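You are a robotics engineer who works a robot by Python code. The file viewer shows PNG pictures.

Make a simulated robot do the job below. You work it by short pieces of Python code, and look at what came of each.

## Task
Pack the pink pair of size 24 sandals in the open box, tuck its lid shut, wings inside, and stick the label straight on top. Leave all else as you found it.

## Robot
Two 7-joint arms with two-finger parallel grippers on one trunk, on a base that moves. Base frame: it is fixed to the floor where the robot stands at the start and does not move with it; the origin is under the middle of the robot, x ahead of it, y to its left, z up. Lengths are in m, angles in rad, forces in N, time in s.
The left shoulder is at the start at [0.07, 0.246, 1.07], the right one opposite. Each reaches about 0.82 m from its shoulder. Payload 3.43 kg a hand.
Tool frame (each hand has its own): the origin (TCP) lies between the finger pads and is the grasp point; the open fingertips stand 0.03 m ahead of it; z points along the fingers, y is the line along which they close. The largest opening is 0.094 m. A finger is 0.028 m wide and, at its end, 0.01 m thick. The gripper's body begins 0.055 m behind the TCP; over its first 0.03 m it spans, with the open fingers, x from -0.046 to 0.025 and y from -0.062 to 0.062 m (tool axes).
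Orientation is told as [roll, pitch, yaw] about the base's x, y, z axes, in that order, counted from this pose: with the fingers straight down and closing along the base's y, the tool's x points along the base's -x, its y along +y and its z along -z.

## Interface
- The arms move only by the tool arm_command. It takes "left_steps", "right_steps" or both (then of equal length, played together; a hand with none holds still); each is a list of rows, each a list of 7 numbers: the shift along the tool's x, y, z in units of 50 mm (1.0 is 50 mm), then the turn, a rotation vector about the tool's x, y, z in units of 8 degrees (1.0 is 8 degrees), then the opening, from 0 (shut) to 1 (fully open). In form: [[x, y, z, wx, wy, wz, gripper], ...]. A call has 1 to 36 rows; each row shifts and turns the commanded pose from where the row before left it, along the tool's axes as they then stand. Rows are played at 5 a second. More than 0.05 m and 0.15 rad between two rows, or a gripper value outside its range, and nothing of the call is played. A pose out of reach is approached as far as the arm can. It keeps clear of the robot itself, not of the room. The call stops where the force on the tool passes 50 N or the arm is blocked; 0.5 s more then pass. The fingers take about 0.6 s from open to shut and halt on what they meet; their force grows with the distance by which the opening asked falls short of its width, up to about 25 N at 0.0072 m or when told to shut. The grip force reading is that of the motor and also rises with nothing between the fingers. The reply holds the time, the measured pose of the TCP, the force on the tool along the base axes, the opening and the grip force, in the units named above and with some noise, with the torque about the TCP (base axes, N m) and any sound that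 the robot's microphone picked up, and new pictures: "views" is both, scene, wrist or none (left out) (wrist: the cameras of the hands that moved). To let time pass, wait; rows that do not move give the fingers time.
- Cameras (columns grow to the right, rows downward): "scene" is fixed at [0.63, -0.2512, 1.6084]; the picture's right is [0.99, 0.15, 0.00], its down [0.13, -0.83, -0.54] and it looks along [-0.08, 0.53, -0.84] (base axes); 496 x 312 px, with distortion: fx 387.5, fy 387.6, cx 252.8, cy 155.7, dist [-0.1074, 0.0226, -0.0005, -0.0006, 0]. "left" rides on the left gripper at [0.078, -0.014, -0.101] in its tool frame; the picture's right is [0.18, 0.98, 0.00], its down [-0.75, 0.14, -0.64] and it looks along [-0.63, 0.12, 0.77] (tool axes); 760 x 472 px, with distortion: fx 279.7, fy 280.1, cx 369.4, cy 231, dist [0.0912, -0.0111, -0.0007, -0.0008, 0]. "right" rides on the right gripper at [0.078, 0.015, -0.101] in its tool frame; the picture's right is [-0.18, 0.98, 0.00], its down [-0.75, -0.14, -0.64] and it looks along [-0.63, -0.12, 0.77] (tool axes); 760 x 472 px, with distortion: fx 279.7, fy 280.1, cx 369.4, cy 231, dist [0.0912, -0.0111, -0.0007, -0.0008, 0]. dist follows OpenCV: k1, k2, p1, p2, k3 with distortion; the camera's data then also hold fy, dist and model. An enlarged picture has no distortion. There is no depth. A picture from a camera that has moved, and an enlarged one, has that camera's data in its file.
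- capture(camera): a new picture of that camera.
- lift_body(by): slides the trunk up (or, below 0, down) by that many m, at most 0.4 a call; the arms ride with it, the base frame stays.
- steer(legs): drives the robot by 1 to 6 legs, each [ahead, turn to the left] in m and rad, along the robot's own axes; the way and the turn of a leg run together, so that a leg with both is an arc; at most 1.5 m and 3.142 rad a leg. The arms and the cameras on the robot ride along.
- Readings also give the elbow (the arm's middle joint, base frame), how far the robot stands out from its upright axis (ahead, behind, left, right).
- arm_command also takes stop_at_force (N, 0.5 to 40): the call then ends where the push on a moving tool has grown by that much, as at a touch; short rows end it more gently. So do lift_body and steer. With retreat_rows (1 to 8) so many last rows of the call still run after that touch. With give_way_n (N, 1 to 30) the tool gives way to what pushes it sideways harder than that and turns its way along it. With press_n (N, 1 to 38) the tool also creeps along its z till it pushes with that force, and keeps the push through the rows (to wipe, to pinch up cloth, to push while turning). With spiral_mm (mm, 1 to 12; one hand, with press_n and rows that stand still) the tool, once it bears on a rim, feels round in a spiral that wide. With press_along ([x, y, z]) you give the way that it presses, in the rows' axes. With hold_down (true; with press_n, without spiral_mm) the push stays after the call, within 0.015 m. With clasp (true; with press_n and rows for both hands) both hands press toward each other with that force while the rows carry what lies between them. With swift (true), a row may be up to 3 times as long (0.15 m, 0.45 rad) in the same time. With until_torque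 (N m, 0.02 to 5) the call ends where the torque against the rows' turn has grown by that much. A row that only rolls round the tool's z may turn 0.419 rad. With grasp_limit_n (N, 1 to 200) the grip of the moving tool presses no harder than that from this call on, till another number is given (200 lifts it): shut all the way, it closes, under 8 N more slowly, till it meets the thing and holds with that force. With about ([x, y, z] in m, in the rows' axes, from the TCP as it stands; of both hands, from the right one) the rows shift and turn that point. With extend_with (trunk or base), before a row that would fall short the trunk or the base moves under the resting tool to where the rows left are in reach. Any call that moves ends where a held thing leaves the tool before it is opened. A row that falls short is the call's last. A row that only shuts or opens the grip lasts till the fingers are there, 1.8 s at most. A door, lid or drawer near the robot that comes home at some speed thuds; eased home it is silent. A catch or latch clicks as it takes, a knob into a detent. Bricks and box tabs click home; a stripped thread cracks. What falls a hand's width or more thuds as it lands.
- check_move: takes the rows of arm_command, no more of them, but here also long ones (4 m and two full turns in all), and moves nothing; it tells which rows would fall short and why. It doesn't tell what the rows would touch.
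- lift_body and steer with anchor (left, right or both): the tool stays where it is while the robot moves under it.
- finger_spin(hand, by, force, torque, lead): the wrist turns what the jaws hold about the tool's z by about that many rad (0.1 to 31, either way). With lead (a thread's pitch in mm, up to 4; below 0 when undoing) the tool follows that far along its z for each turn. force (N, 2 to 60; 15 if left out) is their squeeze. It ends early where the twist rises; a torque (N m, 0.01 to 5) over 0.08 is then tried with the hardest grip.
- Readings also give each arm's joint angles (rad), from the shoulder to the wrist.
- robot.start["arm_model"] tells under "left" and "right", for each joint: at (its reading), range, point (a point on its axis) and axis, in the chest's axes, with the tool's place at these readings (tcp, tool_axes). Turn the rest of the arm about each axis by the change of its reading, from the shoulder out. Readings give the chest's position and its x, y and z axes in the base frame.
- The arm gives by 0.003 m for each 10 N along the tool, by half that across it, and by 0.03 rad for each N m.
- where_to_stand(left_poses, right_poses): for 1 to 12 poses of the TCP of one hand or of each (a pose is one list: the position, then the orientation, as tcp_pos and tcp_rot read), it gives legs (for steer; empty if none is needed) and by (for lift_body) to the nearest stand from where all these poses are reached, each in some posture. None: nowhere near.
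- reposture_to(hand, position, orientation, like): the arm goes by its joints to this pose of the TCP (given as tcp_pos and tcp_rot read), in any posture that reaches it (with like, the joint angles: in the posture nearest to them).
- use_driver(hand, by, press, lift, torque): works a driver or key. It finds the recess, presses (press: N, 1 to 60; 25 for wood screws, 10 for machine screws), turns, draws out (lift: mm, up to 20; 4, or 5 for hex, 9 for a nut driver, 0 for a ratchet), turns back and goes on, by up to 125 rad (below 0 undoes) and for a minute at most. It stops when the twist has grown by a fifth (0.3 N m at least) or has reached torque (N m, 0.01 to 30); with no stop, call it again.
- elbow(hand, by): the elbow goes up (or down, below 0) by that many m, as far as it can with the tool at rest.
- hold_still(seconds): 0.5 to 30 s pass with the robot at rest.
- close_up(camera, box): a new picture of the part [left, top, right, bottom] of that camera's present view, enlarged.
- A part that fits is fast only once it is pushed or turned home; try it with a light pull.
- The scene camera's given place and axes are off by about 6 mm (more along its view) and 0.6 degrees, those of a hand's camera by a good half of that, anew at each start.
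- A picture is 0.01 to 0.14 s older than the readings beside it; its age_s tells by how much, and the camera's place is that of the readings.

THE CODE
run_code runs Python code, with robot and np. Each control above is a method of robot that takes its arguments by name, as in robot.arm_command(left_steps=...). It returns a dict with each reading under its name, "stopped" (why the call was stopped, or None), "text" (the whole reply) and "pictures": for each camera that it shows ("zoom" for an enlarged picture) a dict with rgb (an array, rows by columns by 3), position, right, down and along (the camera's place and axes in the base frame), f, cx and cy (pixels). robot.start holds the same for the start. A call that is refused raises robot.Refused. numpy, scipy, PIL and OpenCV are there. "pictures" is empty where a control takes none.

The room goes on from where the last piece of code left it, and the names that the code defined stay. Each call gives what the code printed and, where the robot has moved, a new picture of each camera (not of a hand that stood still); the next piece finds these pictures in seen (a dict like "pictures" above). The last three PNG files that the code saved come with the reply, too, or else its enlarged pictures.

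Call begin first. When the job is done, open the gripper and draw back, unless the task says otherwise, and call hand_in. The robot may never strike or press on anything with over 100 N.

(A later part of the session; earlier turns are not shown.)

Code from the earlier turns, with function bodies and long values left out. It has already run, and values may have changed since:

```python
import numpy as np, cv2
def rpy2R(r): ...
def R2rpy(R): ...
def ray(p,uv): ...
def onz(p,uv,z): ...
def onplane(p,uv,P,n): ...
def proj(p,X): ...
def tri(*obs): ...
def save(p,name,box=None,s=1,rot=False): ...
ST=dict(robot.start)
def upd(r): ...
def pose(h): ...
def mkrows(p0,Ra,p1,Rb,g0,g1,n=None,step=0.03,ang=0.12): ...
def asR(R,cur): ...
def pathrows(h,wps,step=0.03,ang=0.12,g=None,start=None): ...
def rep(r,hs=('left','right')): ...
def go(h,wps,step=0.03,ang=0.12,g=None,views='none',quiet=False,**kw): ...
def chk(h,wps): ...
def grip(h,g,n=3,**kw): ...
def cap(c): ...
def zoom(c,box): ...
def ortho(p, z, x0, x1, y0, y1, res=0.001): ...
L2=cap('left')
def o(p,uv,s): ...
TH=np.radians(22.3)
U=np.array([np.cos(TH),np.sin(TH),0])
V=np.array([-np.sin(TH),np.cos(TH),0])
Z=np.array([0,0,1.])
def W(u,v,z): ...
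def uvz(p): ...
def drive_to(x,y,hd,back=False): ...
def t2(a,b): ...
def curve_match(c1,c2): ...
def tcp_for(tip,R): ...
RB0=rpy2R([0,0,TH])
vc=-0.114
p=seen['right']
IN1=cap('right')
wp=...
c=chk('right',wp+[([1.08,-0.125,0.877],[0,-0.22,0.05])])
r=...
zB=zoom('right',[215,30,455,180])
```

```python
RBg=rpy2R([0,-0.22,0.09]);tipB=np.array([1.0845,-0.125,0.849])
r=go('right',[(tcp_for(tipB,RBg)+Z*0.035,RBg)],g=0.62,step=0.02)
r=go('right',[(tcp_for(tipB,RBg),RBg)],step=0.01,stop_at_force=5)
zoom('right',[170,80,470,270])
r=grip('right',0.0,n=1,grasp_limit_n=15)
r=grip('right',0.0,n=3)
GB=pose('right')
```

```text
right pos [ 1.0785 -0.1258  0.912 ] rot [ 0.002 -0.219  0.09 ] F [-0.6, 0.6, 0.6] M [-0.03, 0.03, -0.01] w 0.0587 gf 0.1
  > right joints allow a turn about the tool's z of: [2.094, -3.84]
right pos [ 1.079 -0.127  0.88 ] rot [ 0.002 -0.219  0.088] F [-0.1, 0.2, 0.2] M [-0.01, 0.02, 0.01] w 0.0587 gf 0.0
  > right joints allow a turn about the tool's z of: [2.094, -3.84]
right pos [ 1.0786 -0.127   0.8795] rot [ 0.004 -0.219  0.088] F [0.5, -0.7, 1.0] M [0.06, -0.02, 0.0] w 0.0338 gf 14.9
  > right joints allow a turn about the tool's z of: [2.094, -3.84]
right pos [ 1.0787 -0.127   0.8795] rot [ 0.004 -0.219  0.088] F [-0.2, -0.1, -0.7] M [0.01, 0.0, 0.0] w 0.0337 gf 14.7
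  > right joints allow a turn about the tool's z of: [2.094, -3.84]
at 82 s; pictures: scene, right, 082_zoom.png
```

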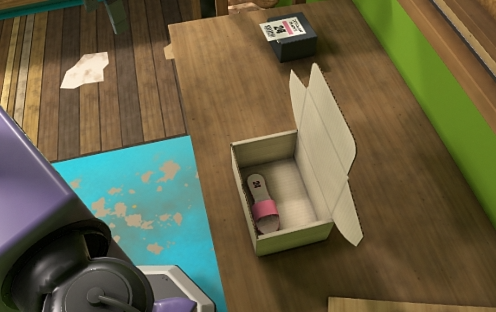

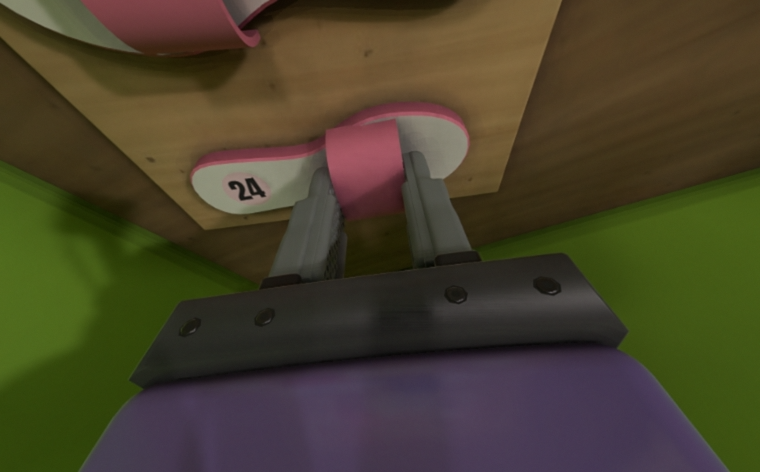

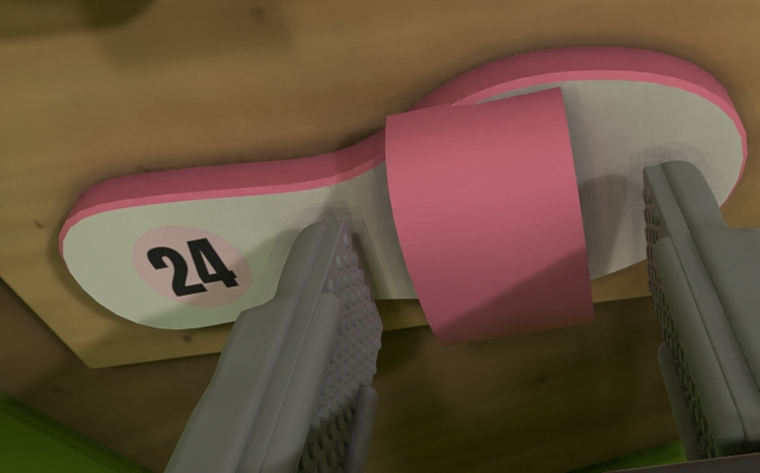

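```python
RB1=rpy2R([0,-0.22,TH])
r=go('right',[(GB[0]+Z*0.10,GB[1])],step=0.02)
wp=[([0.90,-0.18,0.985],GB[1]),(W(0.66,-0.48,0.985),RB1),(W(0.645,-0.38,0.983),RB1),(W(0.645,-0.20,0.983),RB1),(W(0.657,vc+0.024,0.983),RB1)]
c=chk('right',wp+[(W(0.657,vc+0.024,0.874),RB1)])
if 'every row' in c['text']:
    r=go('right',wp,step=0.02)
    print(uvz(ST['right_elbow']),ST['right_joint angles'],uvz(ST['right_tcp_pos']))
```

```text
right pos [ 1.0769 -0.1272  0.9794] rot [ 0.004 -0.217  0.088] F [-0.1, -0.5, -0.8] M [-0.02, 0.0, 0.02] w 0.0337 gf 14.9
  > right joints allow a turn about the tool's z of: [1.92, -4.014]
right hand would fall short: row 6 (row 6: joint 4 at its end (1 is at the shoulder); short by 0.009 m and 0.0 rad; another posture of the arm reaches the last pose; with extend_with the robot looks for a place from which the rows are in reach)
at 84 s; pictures: scene, right
```

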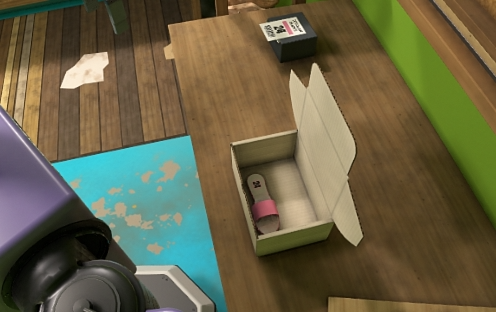

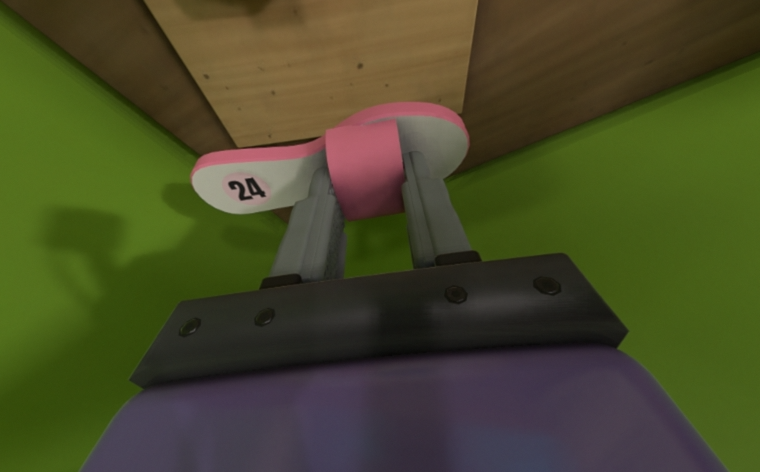

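```python
RBm=rpy2R([0,-0.06,TH])
wp=[([0.90,-0.18,0.985],GB[1]),(W(0.655,-0.48,0.985),RBm),(W(0.635,-0.38,0.985),RBm),(W(0.635,-0.28,0.985),RBm),(W(0.645,-0.18,0.983),RB1),(W(0.657,vc+0.024,0.983),RB1)]
c=chk('right',wp+[(W(0.657,vc+0.024,0.874),RB1)])
if 'every row' in c['text']:
    r=go('right',wp,step=0.02)
    print(uvz(ST['right_elbow']),ST['right_joint angles'],uvz(ST['right_tcp_pos']))
```

```text
every row is in reach
right pos [0.6418 0.1637 0.9806] rot [ 0.    -0.223  0.388] F [-0.7, 0.2, 0.0] M [0.02, 0.0, 0.0] w 0.0337 gf 14.6
  > right joints allow a turn about the tool's z of: [0.698, -5.411]
[ 0.6453 -0.4263  1.1881] [1.452, 0.833, 1.562, 2.0, -1.295, -1.892, 2.363] [ 0.6559 -0.0921  0.9806]
at 93 s; pictures: scene, right
```

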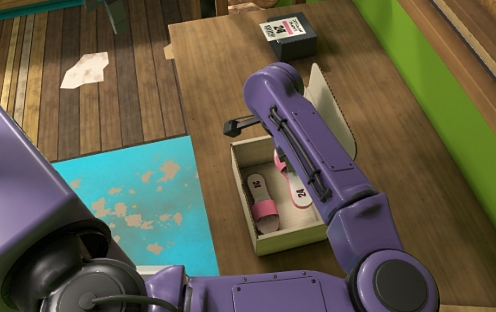

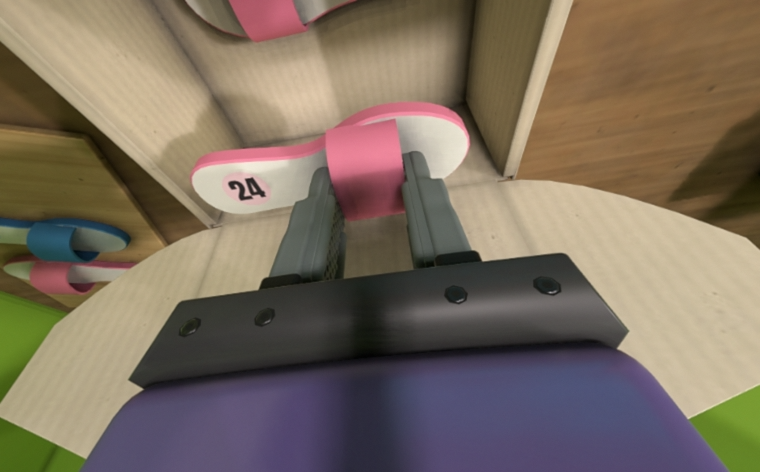

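```python
p=seen['right']
print('rim',[uvz(onz(p,uv,0.921)) for uv in[(213,224),(222,221),(504,178),(513,178)]])
print('sandal',[uvz(onz(p,uv,0.943)) for uv in[(193,180),(468,142),(235,213),(400,114),(300,204)]])
r=go('right',[(W(0.659,vc+0.024,0.90),RB1)],step=0.012,stop_at_force=4)
if not r['stopped']:
    r=go('right',[(W(0.659,vc+0.024,0.866),RB1)],step=0.003,stop_at_force=3)
print(uvz(ST['right_elbow']),uvz(ST['right_tcp_pos']))
```

```text
rim [array([ 0.7081, -0.2187,  0.921 ]), array([ 0.7063, -0.2104,  0.921 ]), array([ 0.7071, -0.0043,  0.921 ]), array([0.7085, 0.0016, 0.921 ])]
sandal [array([ 0.6495, -0.184 ,  0.943 ]), array([ 0.6549, -0.038 ,  0.943 ]), array([ 0.6784, -0.1778,  0.943 ]), array([ 0.6328, -0.0701,  0.943 ]), array([ 0.679 , -0.1362,  0.943 ])]
right pos [0.6455 0.1691 0.9018] rot [ 0.    -0.223  0.39 ] F [-0.9, -0.8, -0.4] M [0.01, -0.02, 0.0] w 0.0337 gf 14.6
  > right joints allow a turn about the tool's z of: [0.698, -5.236]
right pos [0.642  0.1676 0.875 ] rot [ 0.001 -0.223  0.388] F [0.2, -0.1, -0.4] M [0.07, 0.02, 0.0] w 0.0337 gf 15.2
STOPPED: stopped in row 12 (right hand): the force on the tool changed by as much as was asked; the commanded pose now lies on the row's line, as far along as the tool got
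  > right joints allow a turn about the tool's z of: [0.698, -5.236]
  > stopped in row 12 (right hand): the force on the tool changed by as much as was asked; the commanded pose now lies on the row's line, as far along as the tool got
[ 0.6351 -0.4127  1.1413] [ 0.6576 -0.0885  0.875 ]
at 99 s; pictures: scene, right
```

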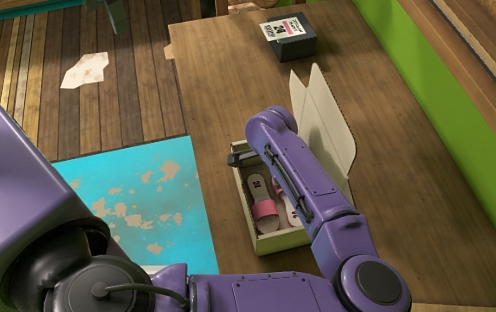

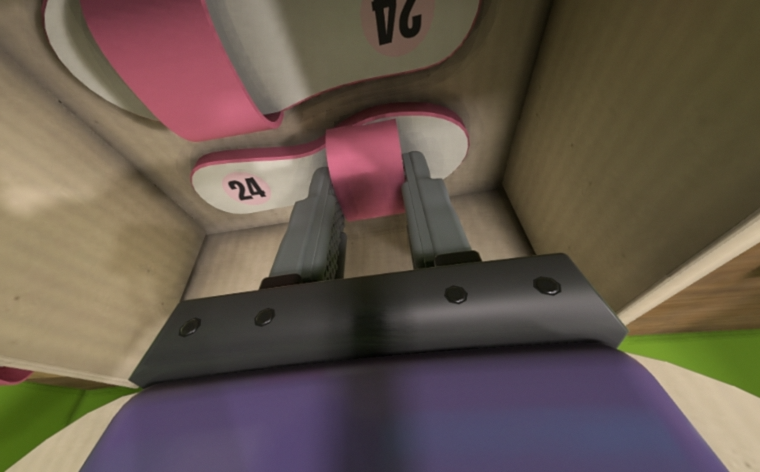

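```python
r=grip('right',0.56,n=4)
r=go('right',[(W(0.655,vc+0.024,0.98),RB1)],step=0.02)
r=go('right',[(W(0.60,vc,1.04),rpy2R([0,-0.1,TH]))],step=0.02,g=1.0)
IN2=cap('right')
```

```text
right pos [0.642  0.1677 0.8749] rot [ 0.001 -0.223  0.388] F [-0.1, 0.7, -0.2] M [-0.01, 0.03, 0.0] w 0.0524 gf 0.1
  > right joints allow a turn about the tool's z of: [0.698, -5.236]
right pos [0.6402 0.1657 0.9794] rot [-0.006 -0.213  0.392] F [-1.4, 0.3, -0.1] M [-0.03, 0.02, 0.0] w 0.0524 gf 0.1
  > right joints allow a turn about the tool's z of: [0.698, -5.411]
right pos [0.5982 0.1216 1.0393] rot [ 0.001 -0.102  0.39 ] F [1.5, 0.0, 0.2] M [0.01, -0.01, 0.0] w 0.0939 gf 0.0
  > right joints allow a turn about the tool's z of: [0.524, -5.934]
at 104 s; pictures: scene, right
```

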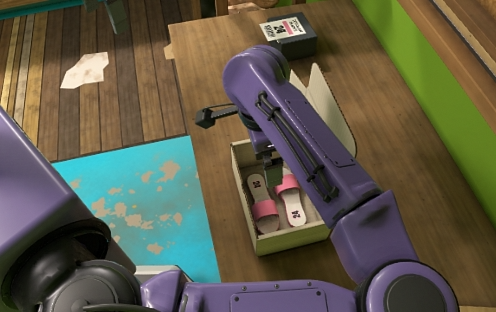

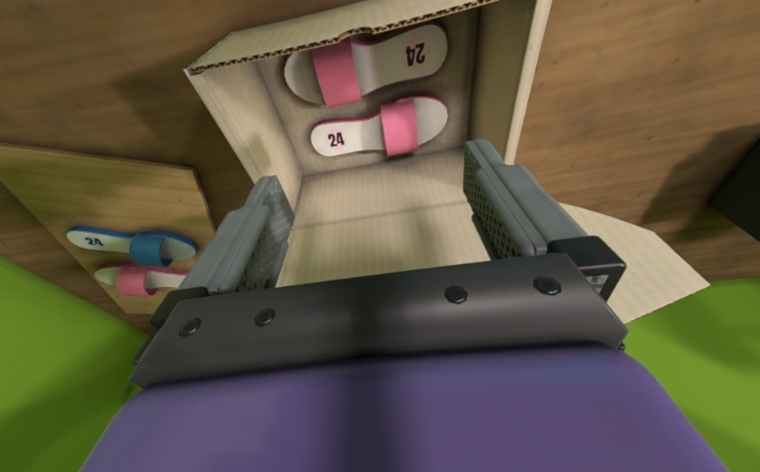

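```python
def local(x,y,z):
    X,Y,H=ST['robot x, y, heading'];return np.array([X+x*np.cos(H)-y*np.sin(H),Y+x*np.sin(H)+y*np.cos(H),z])
H=ST['robot x, y, heading'][2]
wp=[(W(0.52,-0.09,1.10),[0,0,0.7]),(local(0.36,-0.10,1.14),[0,0,H])]
c=chk('right',wp)
r=go('right',wp);print(ST['stands out'],uvz(ST['right_elbow']))
wp=[(local(0.33,0.40,1.2),[0,-0.3,H+1.5])]
c=chk('left',wp)
if 'every row' in c['text']:
    r=go('left',wp);LB=cap('left');save(LB,'a.png',rot=True)
    r=go('left',[(local(0.40,0.25,1.14),[0,0,H])]);print(ST['stands out'])
```

```text
every row is in reach
right pos [0.5224 0.1082 1.1404] rot [0.003 0.001 0.973] F [-0.3, -0.2, -0.2] M [-0.01, 0.02, -0.02] w 0.0939 gf 0.1
  > right joints allow a turn about the tool's z of: [1.92, -5.76]
[0.457, 0.272, 0.541, 0.491] [ 0.6429 -0.4043  1.2654]
left hand would fall short: row 5, 6 (row 5: joint 1, 7 at its end (1 is at the shoulder); short by 0.011 m and 0.105 rad; the last pose is in reach with the trunk moved by -0.35 m; with extend_with the robot looks for a place from which the rows are in reach)
at 106 s; pictures: scene, right
```

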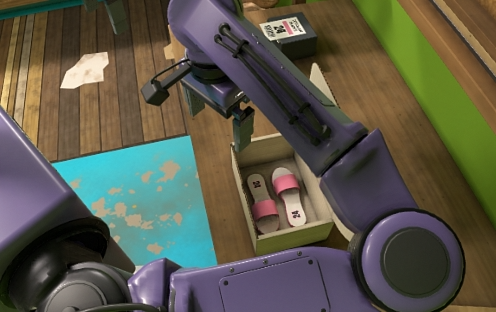

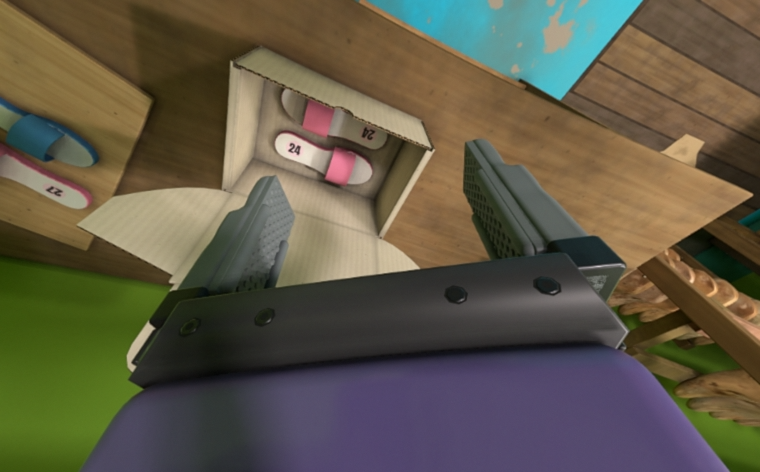

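```python
r=upd(robot.elbow(hand='right',by=0.25));print(ST['stands out'],uvz(ST['right_elbow']))
wp=[(local(0.38,0.42,1.12),[0,-0.35,H+1.1])]
c=chk('left',wp)
if 'every row' in c['text']:
    r=go('left',wp);LB=cap('left');save(LB,'a.png',rot=True)
    r=go('left',[(local(0.40,0.22,1.14),[0,0,H])]);print(ST['stands out'])
    r=upd(robot.elbow(hand='left',by=0.25));print(ST['stands out'],uvz(ST['left_elbow']))
```

```text
[0.457, 0.272, 0.54, 0.378] [ 0.4582 -0.388   1.4921]
every row is in reach
left pos [0.1022 0.4201 1.1207] rot [-0.001 -0.351  2.069] F [-0.6, 0.1, 0.1] M [0.01, -0.02, -0.02] w 0.094 gf 0.1
  > left joints allow a turn about the tool's z of: [5.585, -0.349]
left pos [0.2802 0.3192 1.1414] rot [-0.002  0.     0.968] F [-0.3, -0.5, -0.4] M [0.0, 0.0, 0.01] w 0.094 gf 0.1
  > left joints allow a turn about the tool's z of: [5.411, -1.92]
[0.455, 0.272, 0.557, 0.374]
[0.46, 0.272, 0.47, 0.373] [0.0703 0.1986 1.454 ]
at 115 s; pictures: scene, left, a.png
```

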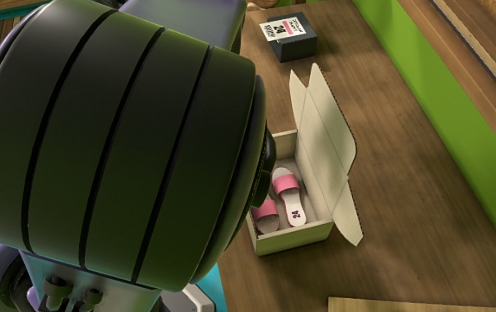

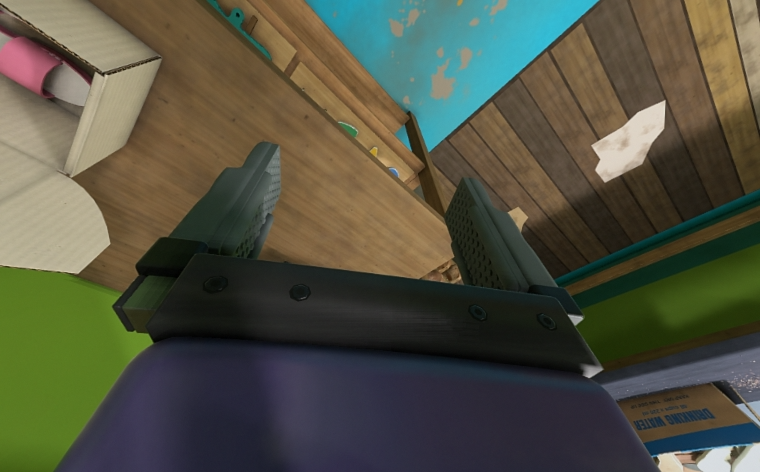

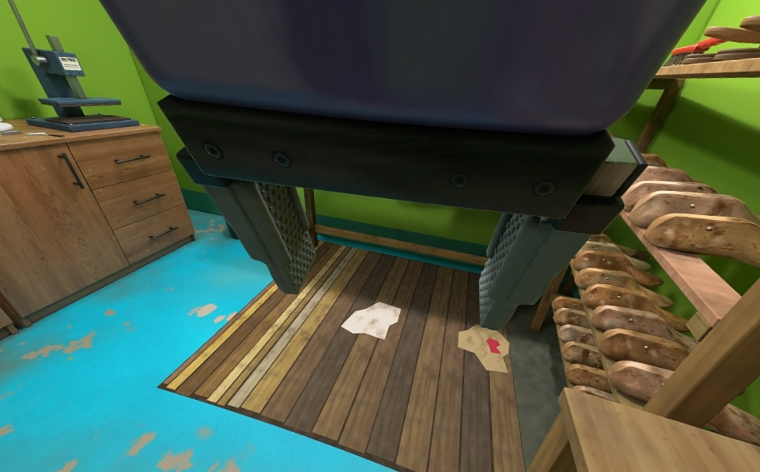

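```python
t=W(0.11,-0.105,0)
r=drive_to(t[0],t[1],TH)
X,Y,H=ST['robot x, y, heading'];print(uvz([X,Y,0]),H-TH,ST['stands out'])
```

```text
[[0, 1.4798764494459267], [0.12041490620640787, 0], [0, -2.0586680262511905]]
left pos [0.4212 0.3012 1.1414] rot [-0.002  0.001  0.403] F [-1.2, -0.2, -0.2] M [-0.02, 0.01, -0.01] w 0.094 gf 0.2
right pos [ 0.5125 -0.0061  1.1409] rot [ 0.003 -0.003  0.405] F [-0.6, -0.3, -1.0] M [0.0, 0.02, 0.02] w 0.0939 gf 0.1
[0.1383, -0.0572, 0.406]
[ 0.1063 -0.1054  0.    ] 0.016791576805264552 [0.46, 0.272, 0.469, 0.374]
at 125 s; pictures: scene, right, left
```

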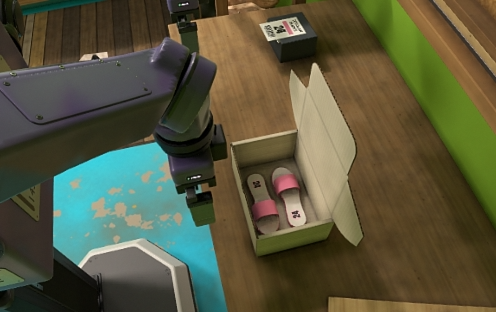

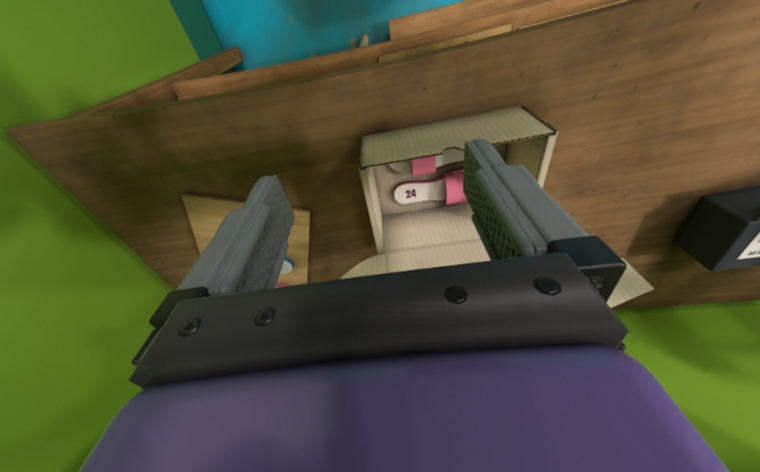

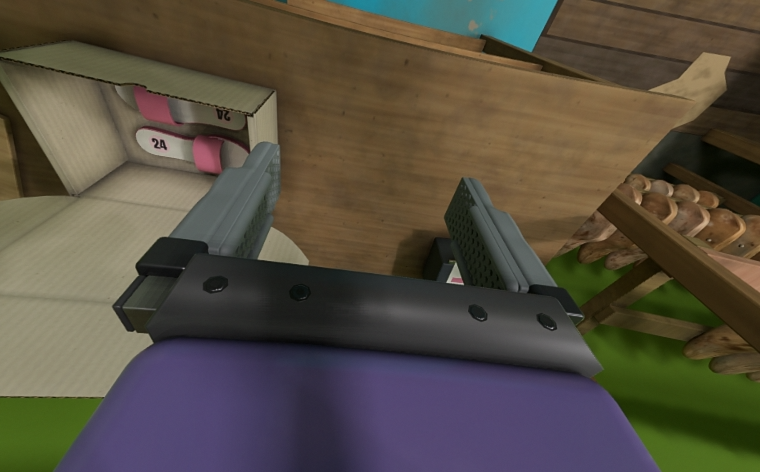

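```python
def TR(r=0,p=0,y=0): return rpy2R([r,p,y+TH])
def orthoP(p,O,ea,eb,a0,a1,b0,b1,res=0.0005,g=0.02):
    # picture right = -a direction (a decreasing), up = b
    As=np.arange(a1,a0,-res);Bs=np.arange(b1,b0,-res)
    B,A=np.meshgrid(Bs,As,indexing='ij')
    pts=np.array(O)+A.ravel()[:,None]*ea+B.ravel()[:,None]*eb
    uv=proj(p,pts).reshape(A.shape+(2,)).astype(np.float32)
    im=np.ascontiguousarray(cv2.remap(np.asarray(p['rgb']).astype(np.uint8),uv[...,0],uv[...,1],cv2.INTER_CUBIC))
    for b in np.arange(np.ceil(b0/g)*g,b1,g):
        i=int(round((b1-b)/res));cv2.putText(im,'%.2f'%b,(2,i+4),0,0.35,(255,255,0),1)
        for a in np.arange(np.ceil(a0/g)*g,a1,g):
            cv2.drawMarker(im,(int(round((a1-a)/res)),i),(255,0,0),cv2.MARKER_CROSS,5,1)
    for a in np.arange(np.ceil(a0/g)*g,a1,g):
        j=int(round((a1-a)/res));cv2.putText(im,'%.2f'%a,(j-15,12),0,0.35,(255,255,0),1)
    return im
save(orthoP(L2,U*0.705,V,Z,-0.33,0.10,0.88,1.17,0.0004),'a.png')
r=go('right',[(W(0.47,-0.30,1.10),TR(0,-0.9,0.3))])
r=go('left',[(W(0.47,0.08,1.10),TR(0,-0.9,-0.3))])
print(uvz(ST['right_elbow']),uvz(ST['left_elbow']))
```

```text
right pos [ 0.5274 -0.0446  1.1224] rot [ 0.035 -0.376  0.515] F [0.7, -0.4, 0.0] M [0.02, -0.01, -0.01] w 0.0939 gf 0.0
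  > right hand out of reach, approached as far as the arm can: row 4 (row 4: joint 1, 4 at its end (1 is at the shoulder); short by 0.009 m and 0.07 rad)
  > right joints allow a turn about the tool's z of: [1.396, -4.887]
left pos [0.4167 0.2783 1.1229] rot [-0.04  -0.411  0.271] F [-0.6, 0.5, -0.6] M [0.01, -0.01, -0.03] w 0.094 gf 0.0
  > left hand out of reach, approached as far as the arm can: row 5 (row 5: joint 1, 4 at its end (1 is at the shoulder); short by 0.008 m and 0.122 rad)
  > left joints allow a turn about the tool's z of: [4.538, -1.571]
[ 0.2519 -0.5173  1.4436] [0.2253 0.3809 1.3759]
at 128 s; pictures: scene, right, left, a.png
```

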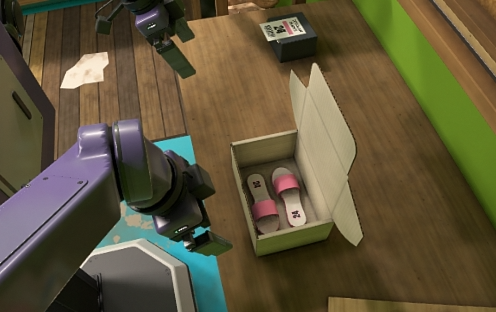

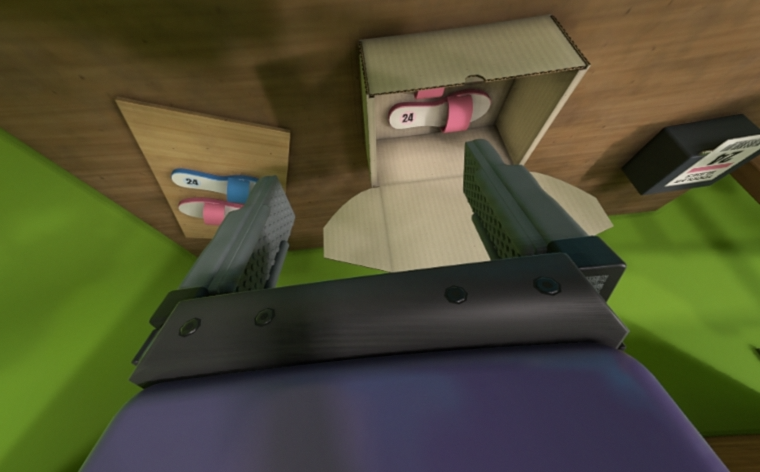

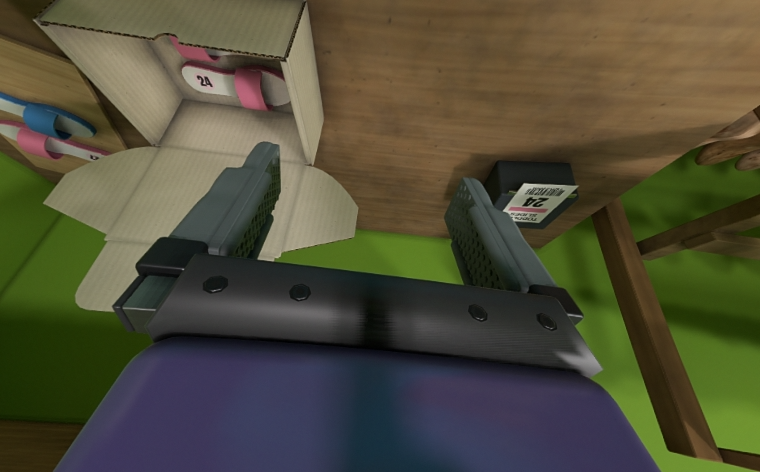

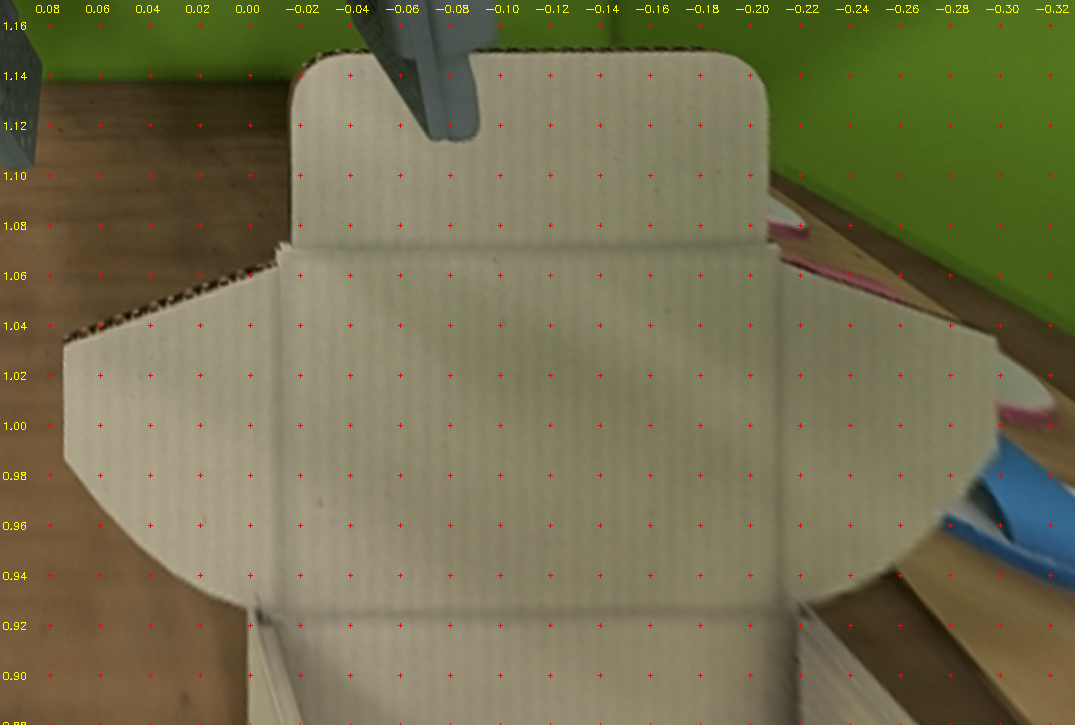

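```python
HU=0.705;HZ=0.923;VL=-0.012;VR=-0.212
def wingpt(side,phi,r=0.066,off=0.017,z=0.992):
    s=1 if side=='left' else -1
    d=s*V*np.cos(phi)-U*np.sin(phi);n=U*np.cos(phi)+s*V*np.sin(phi)
    return W(HU,VL if s>0 else VR,z)+r*d+off*n
RL=TR(-0.55,0,0);RR=TR(0.55,0,0)
print(uvz(RL[:,2]))
p0=tcp_for(wingpt('left',0,off=0.03),RL)
wp=[(W(0.60,0.15,1.08),RL),(p0+V*0.06+Z*0.02,RL),(p0,RL)]
sw=[(tcp_for(wingpt('left',np.radians(a)),RL),RL) for a in range(0,131,10)]
c=chk('left',wp+sw)
if 'every row' in c['text']:
    r=go('left',wp,g=0.0,step=0.025);print(uvz(ST['left_elbow']))
```

```text
[-0.     -0.5227 -0.8525]
every row is in reach
left pos [0.6513 0.343  1.0179] rot [-0.549  0.     0.394] F [0.0, 0.0, 0.5] M [0.02, -0.01, 0.02] w 0.0 gf 17.0
  > left joints allow a turn about the tool's z of: [3.84, -2.967]
[0.4308 0.2709 1.2792]
at 131 s; pictures: scene, left
```

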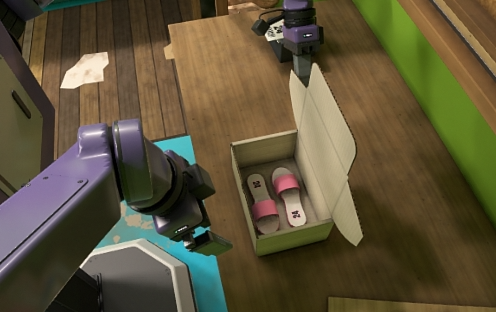

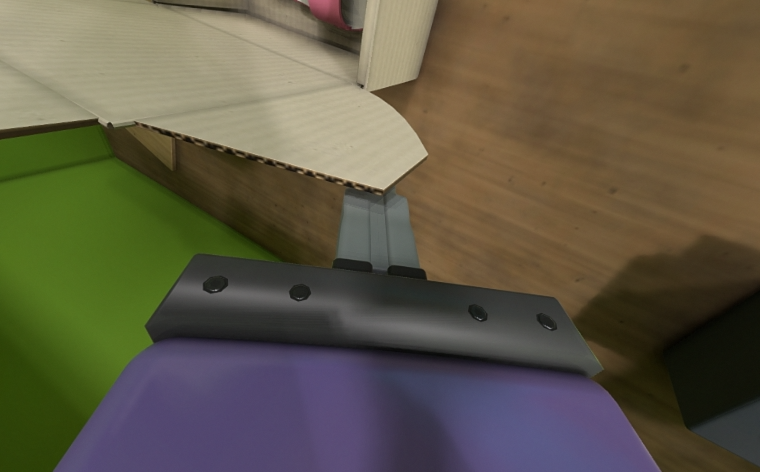

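```python
r=go('left',sw[:7],step=0.008,stop_at_force=8)
r=upd(robot.hold_still(seconds=1));rep(r,('left',))
zoom('scene',[215,45,385,265])
```

```text
left pos [0.5888 0.2974 1.0188] rot [-0.55  -0.004  0.385] F [-0.2, 0.3, 0.5] M [-0.04, 0.01, 0.0] w 0.0 gf 16.9
  > left joints allow a turn about the tool's z of: [4.014, -3.142]
left pos [0.5888 0.2974 1.0188] rot [-0.55  -0.003  0.385] F [-0.2, 0.3, 1.8] M [-0.03, 0.0, -0.02] w 0.0 gf 17.7
at 136 s; pictures: scene, left, 122_zoom.png
```

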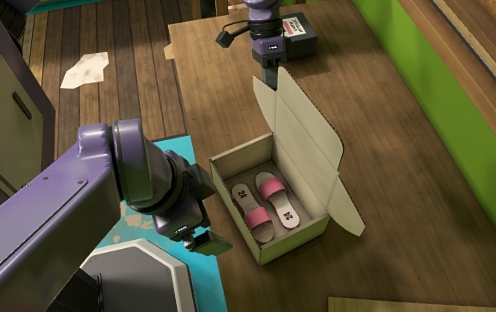

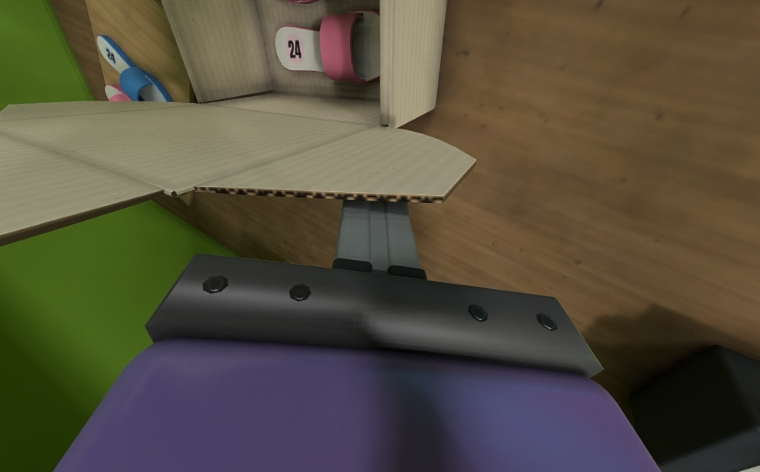

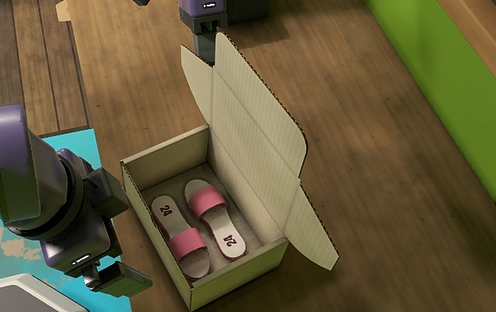

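```python
p,_=pose('left')
r=go('left',[(p+U*0.02+V*0.03,RL),(p+U*0.01+V*0.10+Z*0.05,RL),(W(0.58,0.13,1.10),TR(-0.4,-0.2,0))],step=0.02)
Pl=cap('left');Pr=cap('right');Ps=zoom('scene',[190,45,390,275])
save(Ps,'a.png',s=2.5);save(Pl,'b.png',s=1.6);save(Pr,'c.png',s=1.6)
```

```text
left pos [0.4864 0.3411 1.0988] rot [-0.401 -0.207  0.389] F [-0.3, -0.1, 0.2] M [0.0, 0.0, 0.05] w 0.0 gf 17.3
  > left joints allow a turn about the tool's z of: [4.014, -3.491]
at 139 s; pictures: scene, left, a.png, b.png, c.png
```

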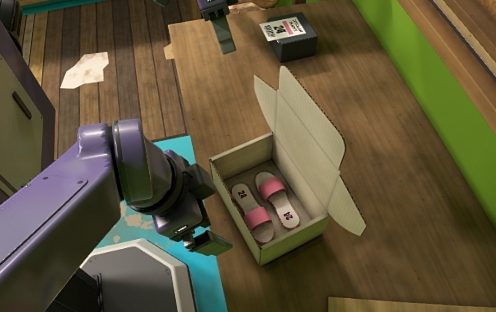

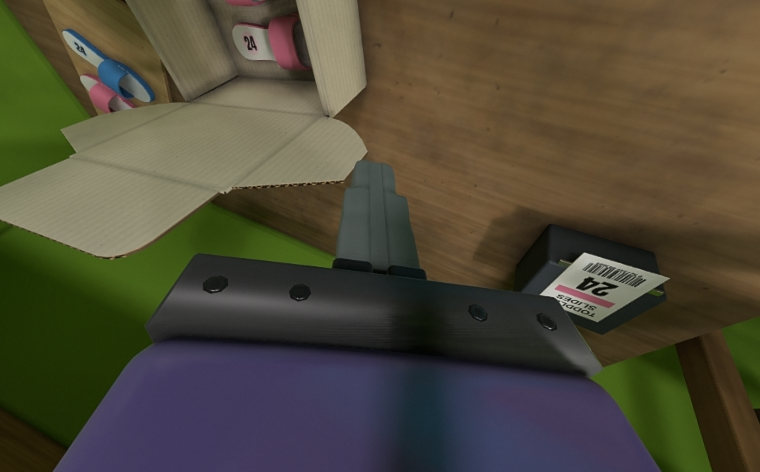

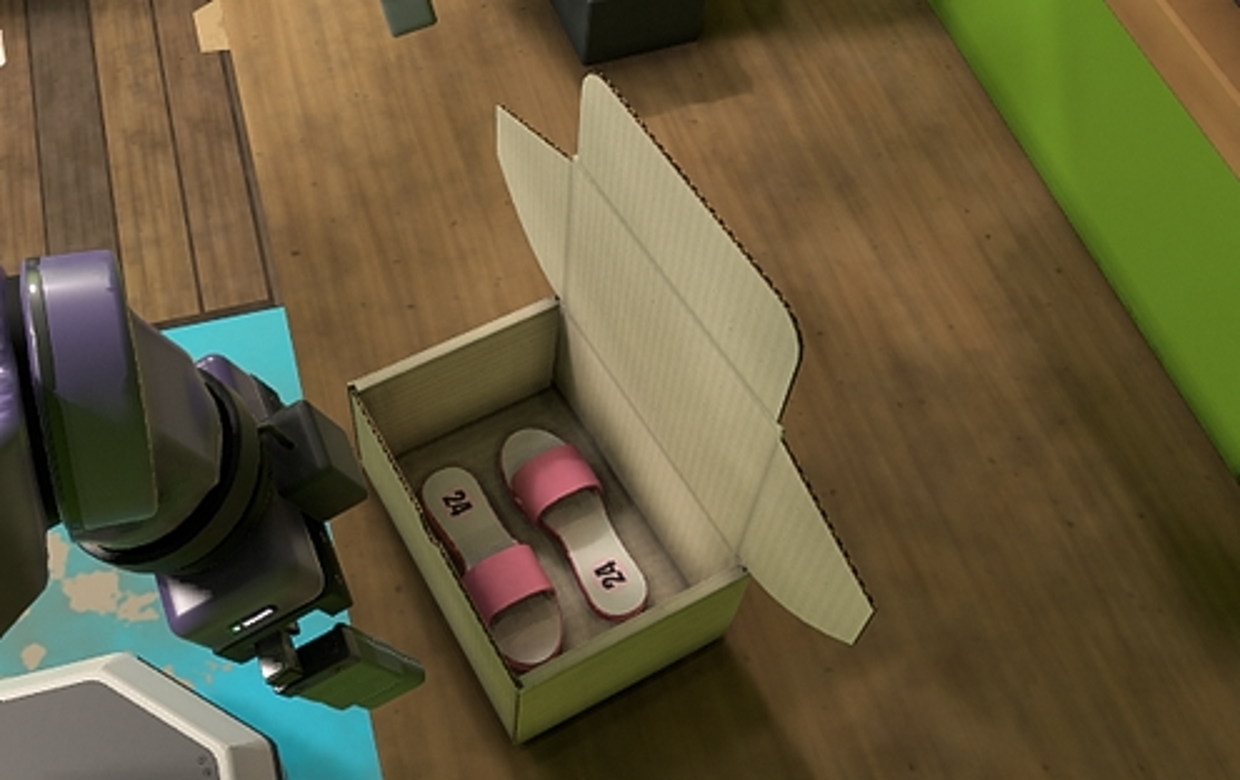

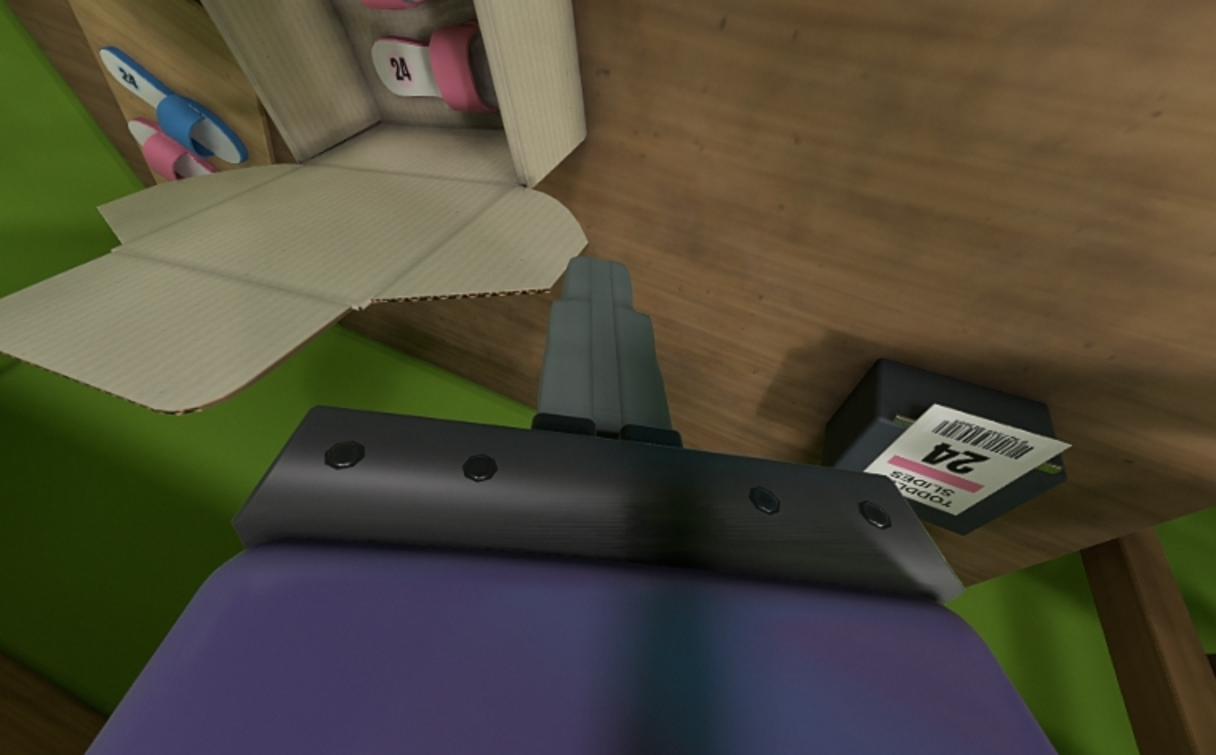

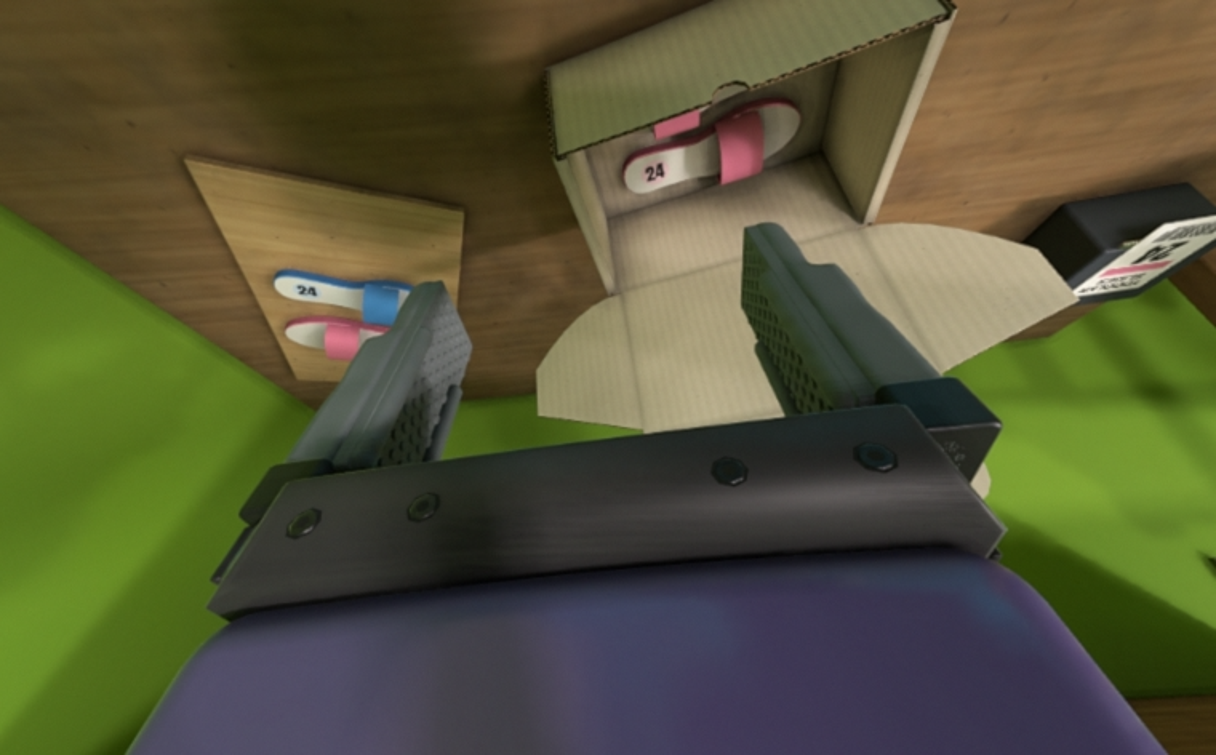

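```python
def T(*a):
    X,e=tri(*a);return uvz(X),e
s=lambda uv:o(Ps,uv,2.5);l=lambda uv:o(Pl,uv,1.6);rr=lambda uv:o(Pr,uv,1.6)
FL=T(s((349,384)),rr((956,9)));FR=T(s((519,686)),rr((555,159)));print('FL',FL,'FR',FR)
BL=T(s((556,296)),l((530,187)),rr((872,223)));BR=T(s((747,570)),l((299,163)),rr((612,294)));print('BL',BL,'BR',BR)
print('lidTL',T(s((576,158)),l((360,306))),'lidTR',T(s((781,428)),l((115,250)),rr((643,431))))
print('Lwing',T(s((498,105)),l((549,290)),rr((1078,300))),'Rwing',T(s((875,609)),l((97,207)),rr((538,415))))
d=FL[0]-FR[0];print(np.degrees(np.arctan2(-d[0],d[1])),np.linalg.norm(d))
```

```text
FL (array([ 0.5011, -0.031 ,  0.9225]), [0.0002, 0.0002]) FR (array([ 0.5565, -0.2479,  0.9245]), [0.0007, 0.0007])
BL (array([0.649 , 0.0072, 0.9198]), [0.0023, 0.0013, 0.0014]) BR (array([ 0.7028, -0.2103,  0.9224]), [0.0008, 0.0008, 0.0004])
lidTL (array([ 0.6494, -0.0055,  1.0666]), [0.0007, 0.0007]) lidTR (array([ 0.6983, -0.201 ,  1.0669]), [0.002, 0.0016, 0.003])
Lwing (array([0.626 , 0.0799, 1.0301]), [0.0016, 0.0011, 0.0008]) Rwing (array([ 0.7201, -0.2869,  1.0317]), [0.0009, 0.0001, 0.0009])
14.336476136004372 0.22383649487598115
at 139 s; pictures: none, as the robot has not moved
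```

```python
a=np.radians(14.4)
Rg=TR(0,0,a)
wp=[(W(0.55,-0.24,1.05),Rg),(W(0.599,-0.2328,0.97),Rg)]
c=chk('right',wp+[(W(0.599,-0.2328,0.911),Rg),(W(0.599,-0.2226,0.911),TR())])
if 'every row' in c['text']:
    r=go('right',wp,g=0.42,step=0.02);print(uvz(ST['right_elbow']))
```

```text
every row is in reach
right pos [0.6458 0.0131 0.9716] rot [-0.002 -0.004  0.639] F [0.1, 0.6, 0.4] M [0.02, 0.04, -0.01] w 0.0402 gf 0.1
  > right joints allow a turn about the tool's z of: [2.793, -4.363]
[ 0.423  -0.4476  1.3456]
at 142 s; pictures: scene, right
```

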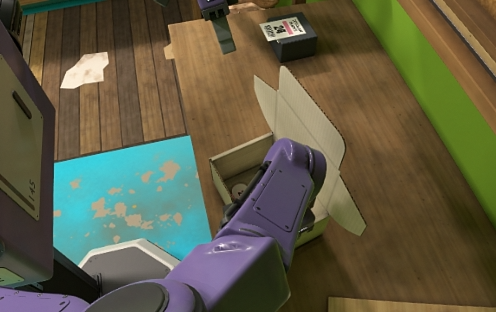

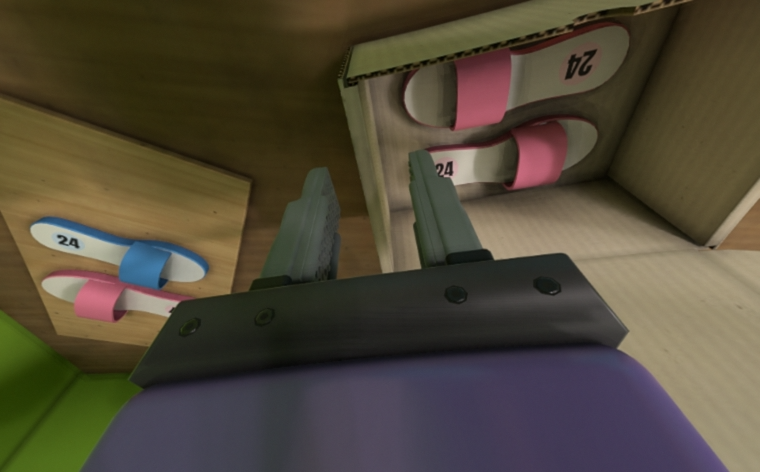

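```python
p=seen['right']
print([uvz(onz(p,uv,0.921)) for uv in[(340,88),(358,85),(380,265),(393,265)]])
r=go('right',[(W(0.599,-0.2328,0.912),Rg)],step=0.012,stop_at_force=5)
r=grip('right',0.0,n=1,grasp_limit_n=20)
r=grip('right',0.0,n=3)
r=go('right',[(W(0.599,-0.2226,0.912),TR())],step=0.002,ang=0.03)
r=upd(robot.hold_still(seconds=1));rep(r,('right',))
```

```text
[array([ 0.5605, -0.2489,  0.921 ]), array([ 0.5586, -0.2402,  0.921 ]), array([ 0.6852, -0.218 ,  0.921 ]), array([ 0.6845, -0.2077,  0.921 ])]
right pos [0.6402 0.0115 0.9121] rot [0.004 0.007 0.637] F [-0.4, 0.0, -0.2] M [0.02, -0.01, 0.0] w 0.0402 gf 0.0
  > right joints allow a turn about the tool's z of: [2.967, -4.363]
right pos [0.6403 0.0115 0.9118] rot [0.004 0.007 0.637] F [0.6, -0.2, -0.2] M [0.0, 0.07, 0.0] w 0.0137 gf 14.9
  > right joints allow a turn about the tool's z of: [2.967, -4.363]
right pos [0.6405 0.0115 0.9118] rot [0.004 0.007 0.637] F [0.2, 0.0, 1.5] M [-0.05, 0.11, -0.01] w 0.0132 gf 20.3
  > right joints allow a turn about the tool's z of: [2.967, -4.363]
right pos [0.6392 0.0204 0.9115] rot [0.    0.001 0.394] F [-0.5, -1.6, 2.3] M [-0.13, 0.25, 0.15] w 0.0132 gf 20.3
  > right joints allow a turn about the tool's z of: [2.618, -4.538]
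right pos [0.6391 0.0207 0.9115] rot [ 0.    -0.001  0.394] F [1.0, -0.6, 0.3] M [-0.05, 0.17, 0.07] w 0.0132 gf 20.4
at 150 s; pictures: scene, right
```

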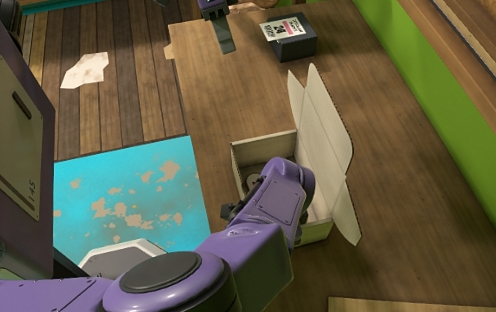

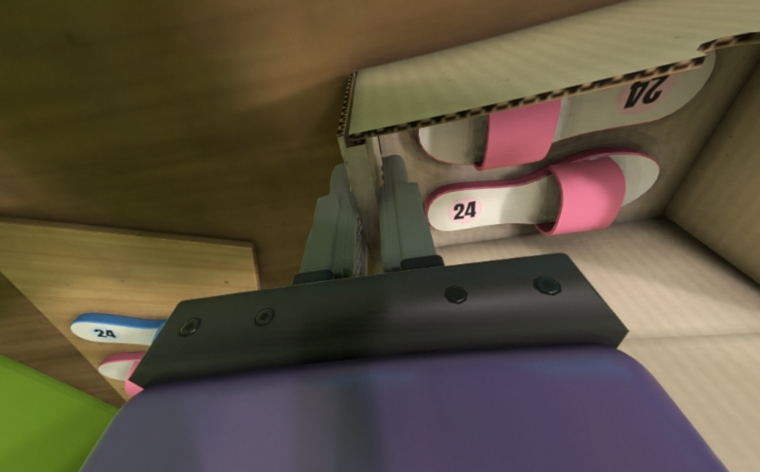

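```python
zz=zoom('right',[280,110,460,290]);save(zz,'a.png')
HU=0.703
p0=tcp_for(wingpt('left',0,off=0.03),RL)
wp=[(W(0.60,0.17,1.07),RL),(p0+V*0.06+Z*0.02,RL),(p0,RL)]
sw=[(tcp_for(wingpt('left',np.radians(a)),RL),RL) for a in range(0,141,10)]
r=go('left',wp,step=0.025)
r=go('left',sw[:7],step=0.008,stop_at_force=8)
r=upd(robot.hold_still(seconds=1));rep(r)
zz=zoom('scene',[215,45,385,265]);save(zz,'b.png',s=1.5)
```

```text
left pos [0.6519 0.3442 1.0174] rot [-0.551  0.004  0.395] F [-0.4, 0.2, -0.1] M [0.01, -0.02, 0.02] w 0.0 gf 17.5
  > left joints allow a turn about the tool's z of: [3.84, -2.967]
left pos [0.5874 0.2942 1.0164] rot [-0.551  0.     0.389] F [1.2, 1.8, -2.3] M [0.09, -0.07, 0.06] w 0.0 gf 17.4
  > left joints allow a turn about the tool's z of: [4.014, -3.142]
left pos [0.5874 0.2939 1.0166] rot [-0.553  0.     0.389] F [2.2, 0.5, -1.5] M [0.08, -0.07, 0.05] w 0.0 gf 17.3
right pos [0.6391 0.0206 0.9117] rot [ 0.002 -0.008  0.41 ] F [-2.8, -1.8, 1.8] M [0.19, -0.03, 0.55] w 0.0137 gf 21.4
at 158 s; pictures: scene, left, a.png, b.png
```

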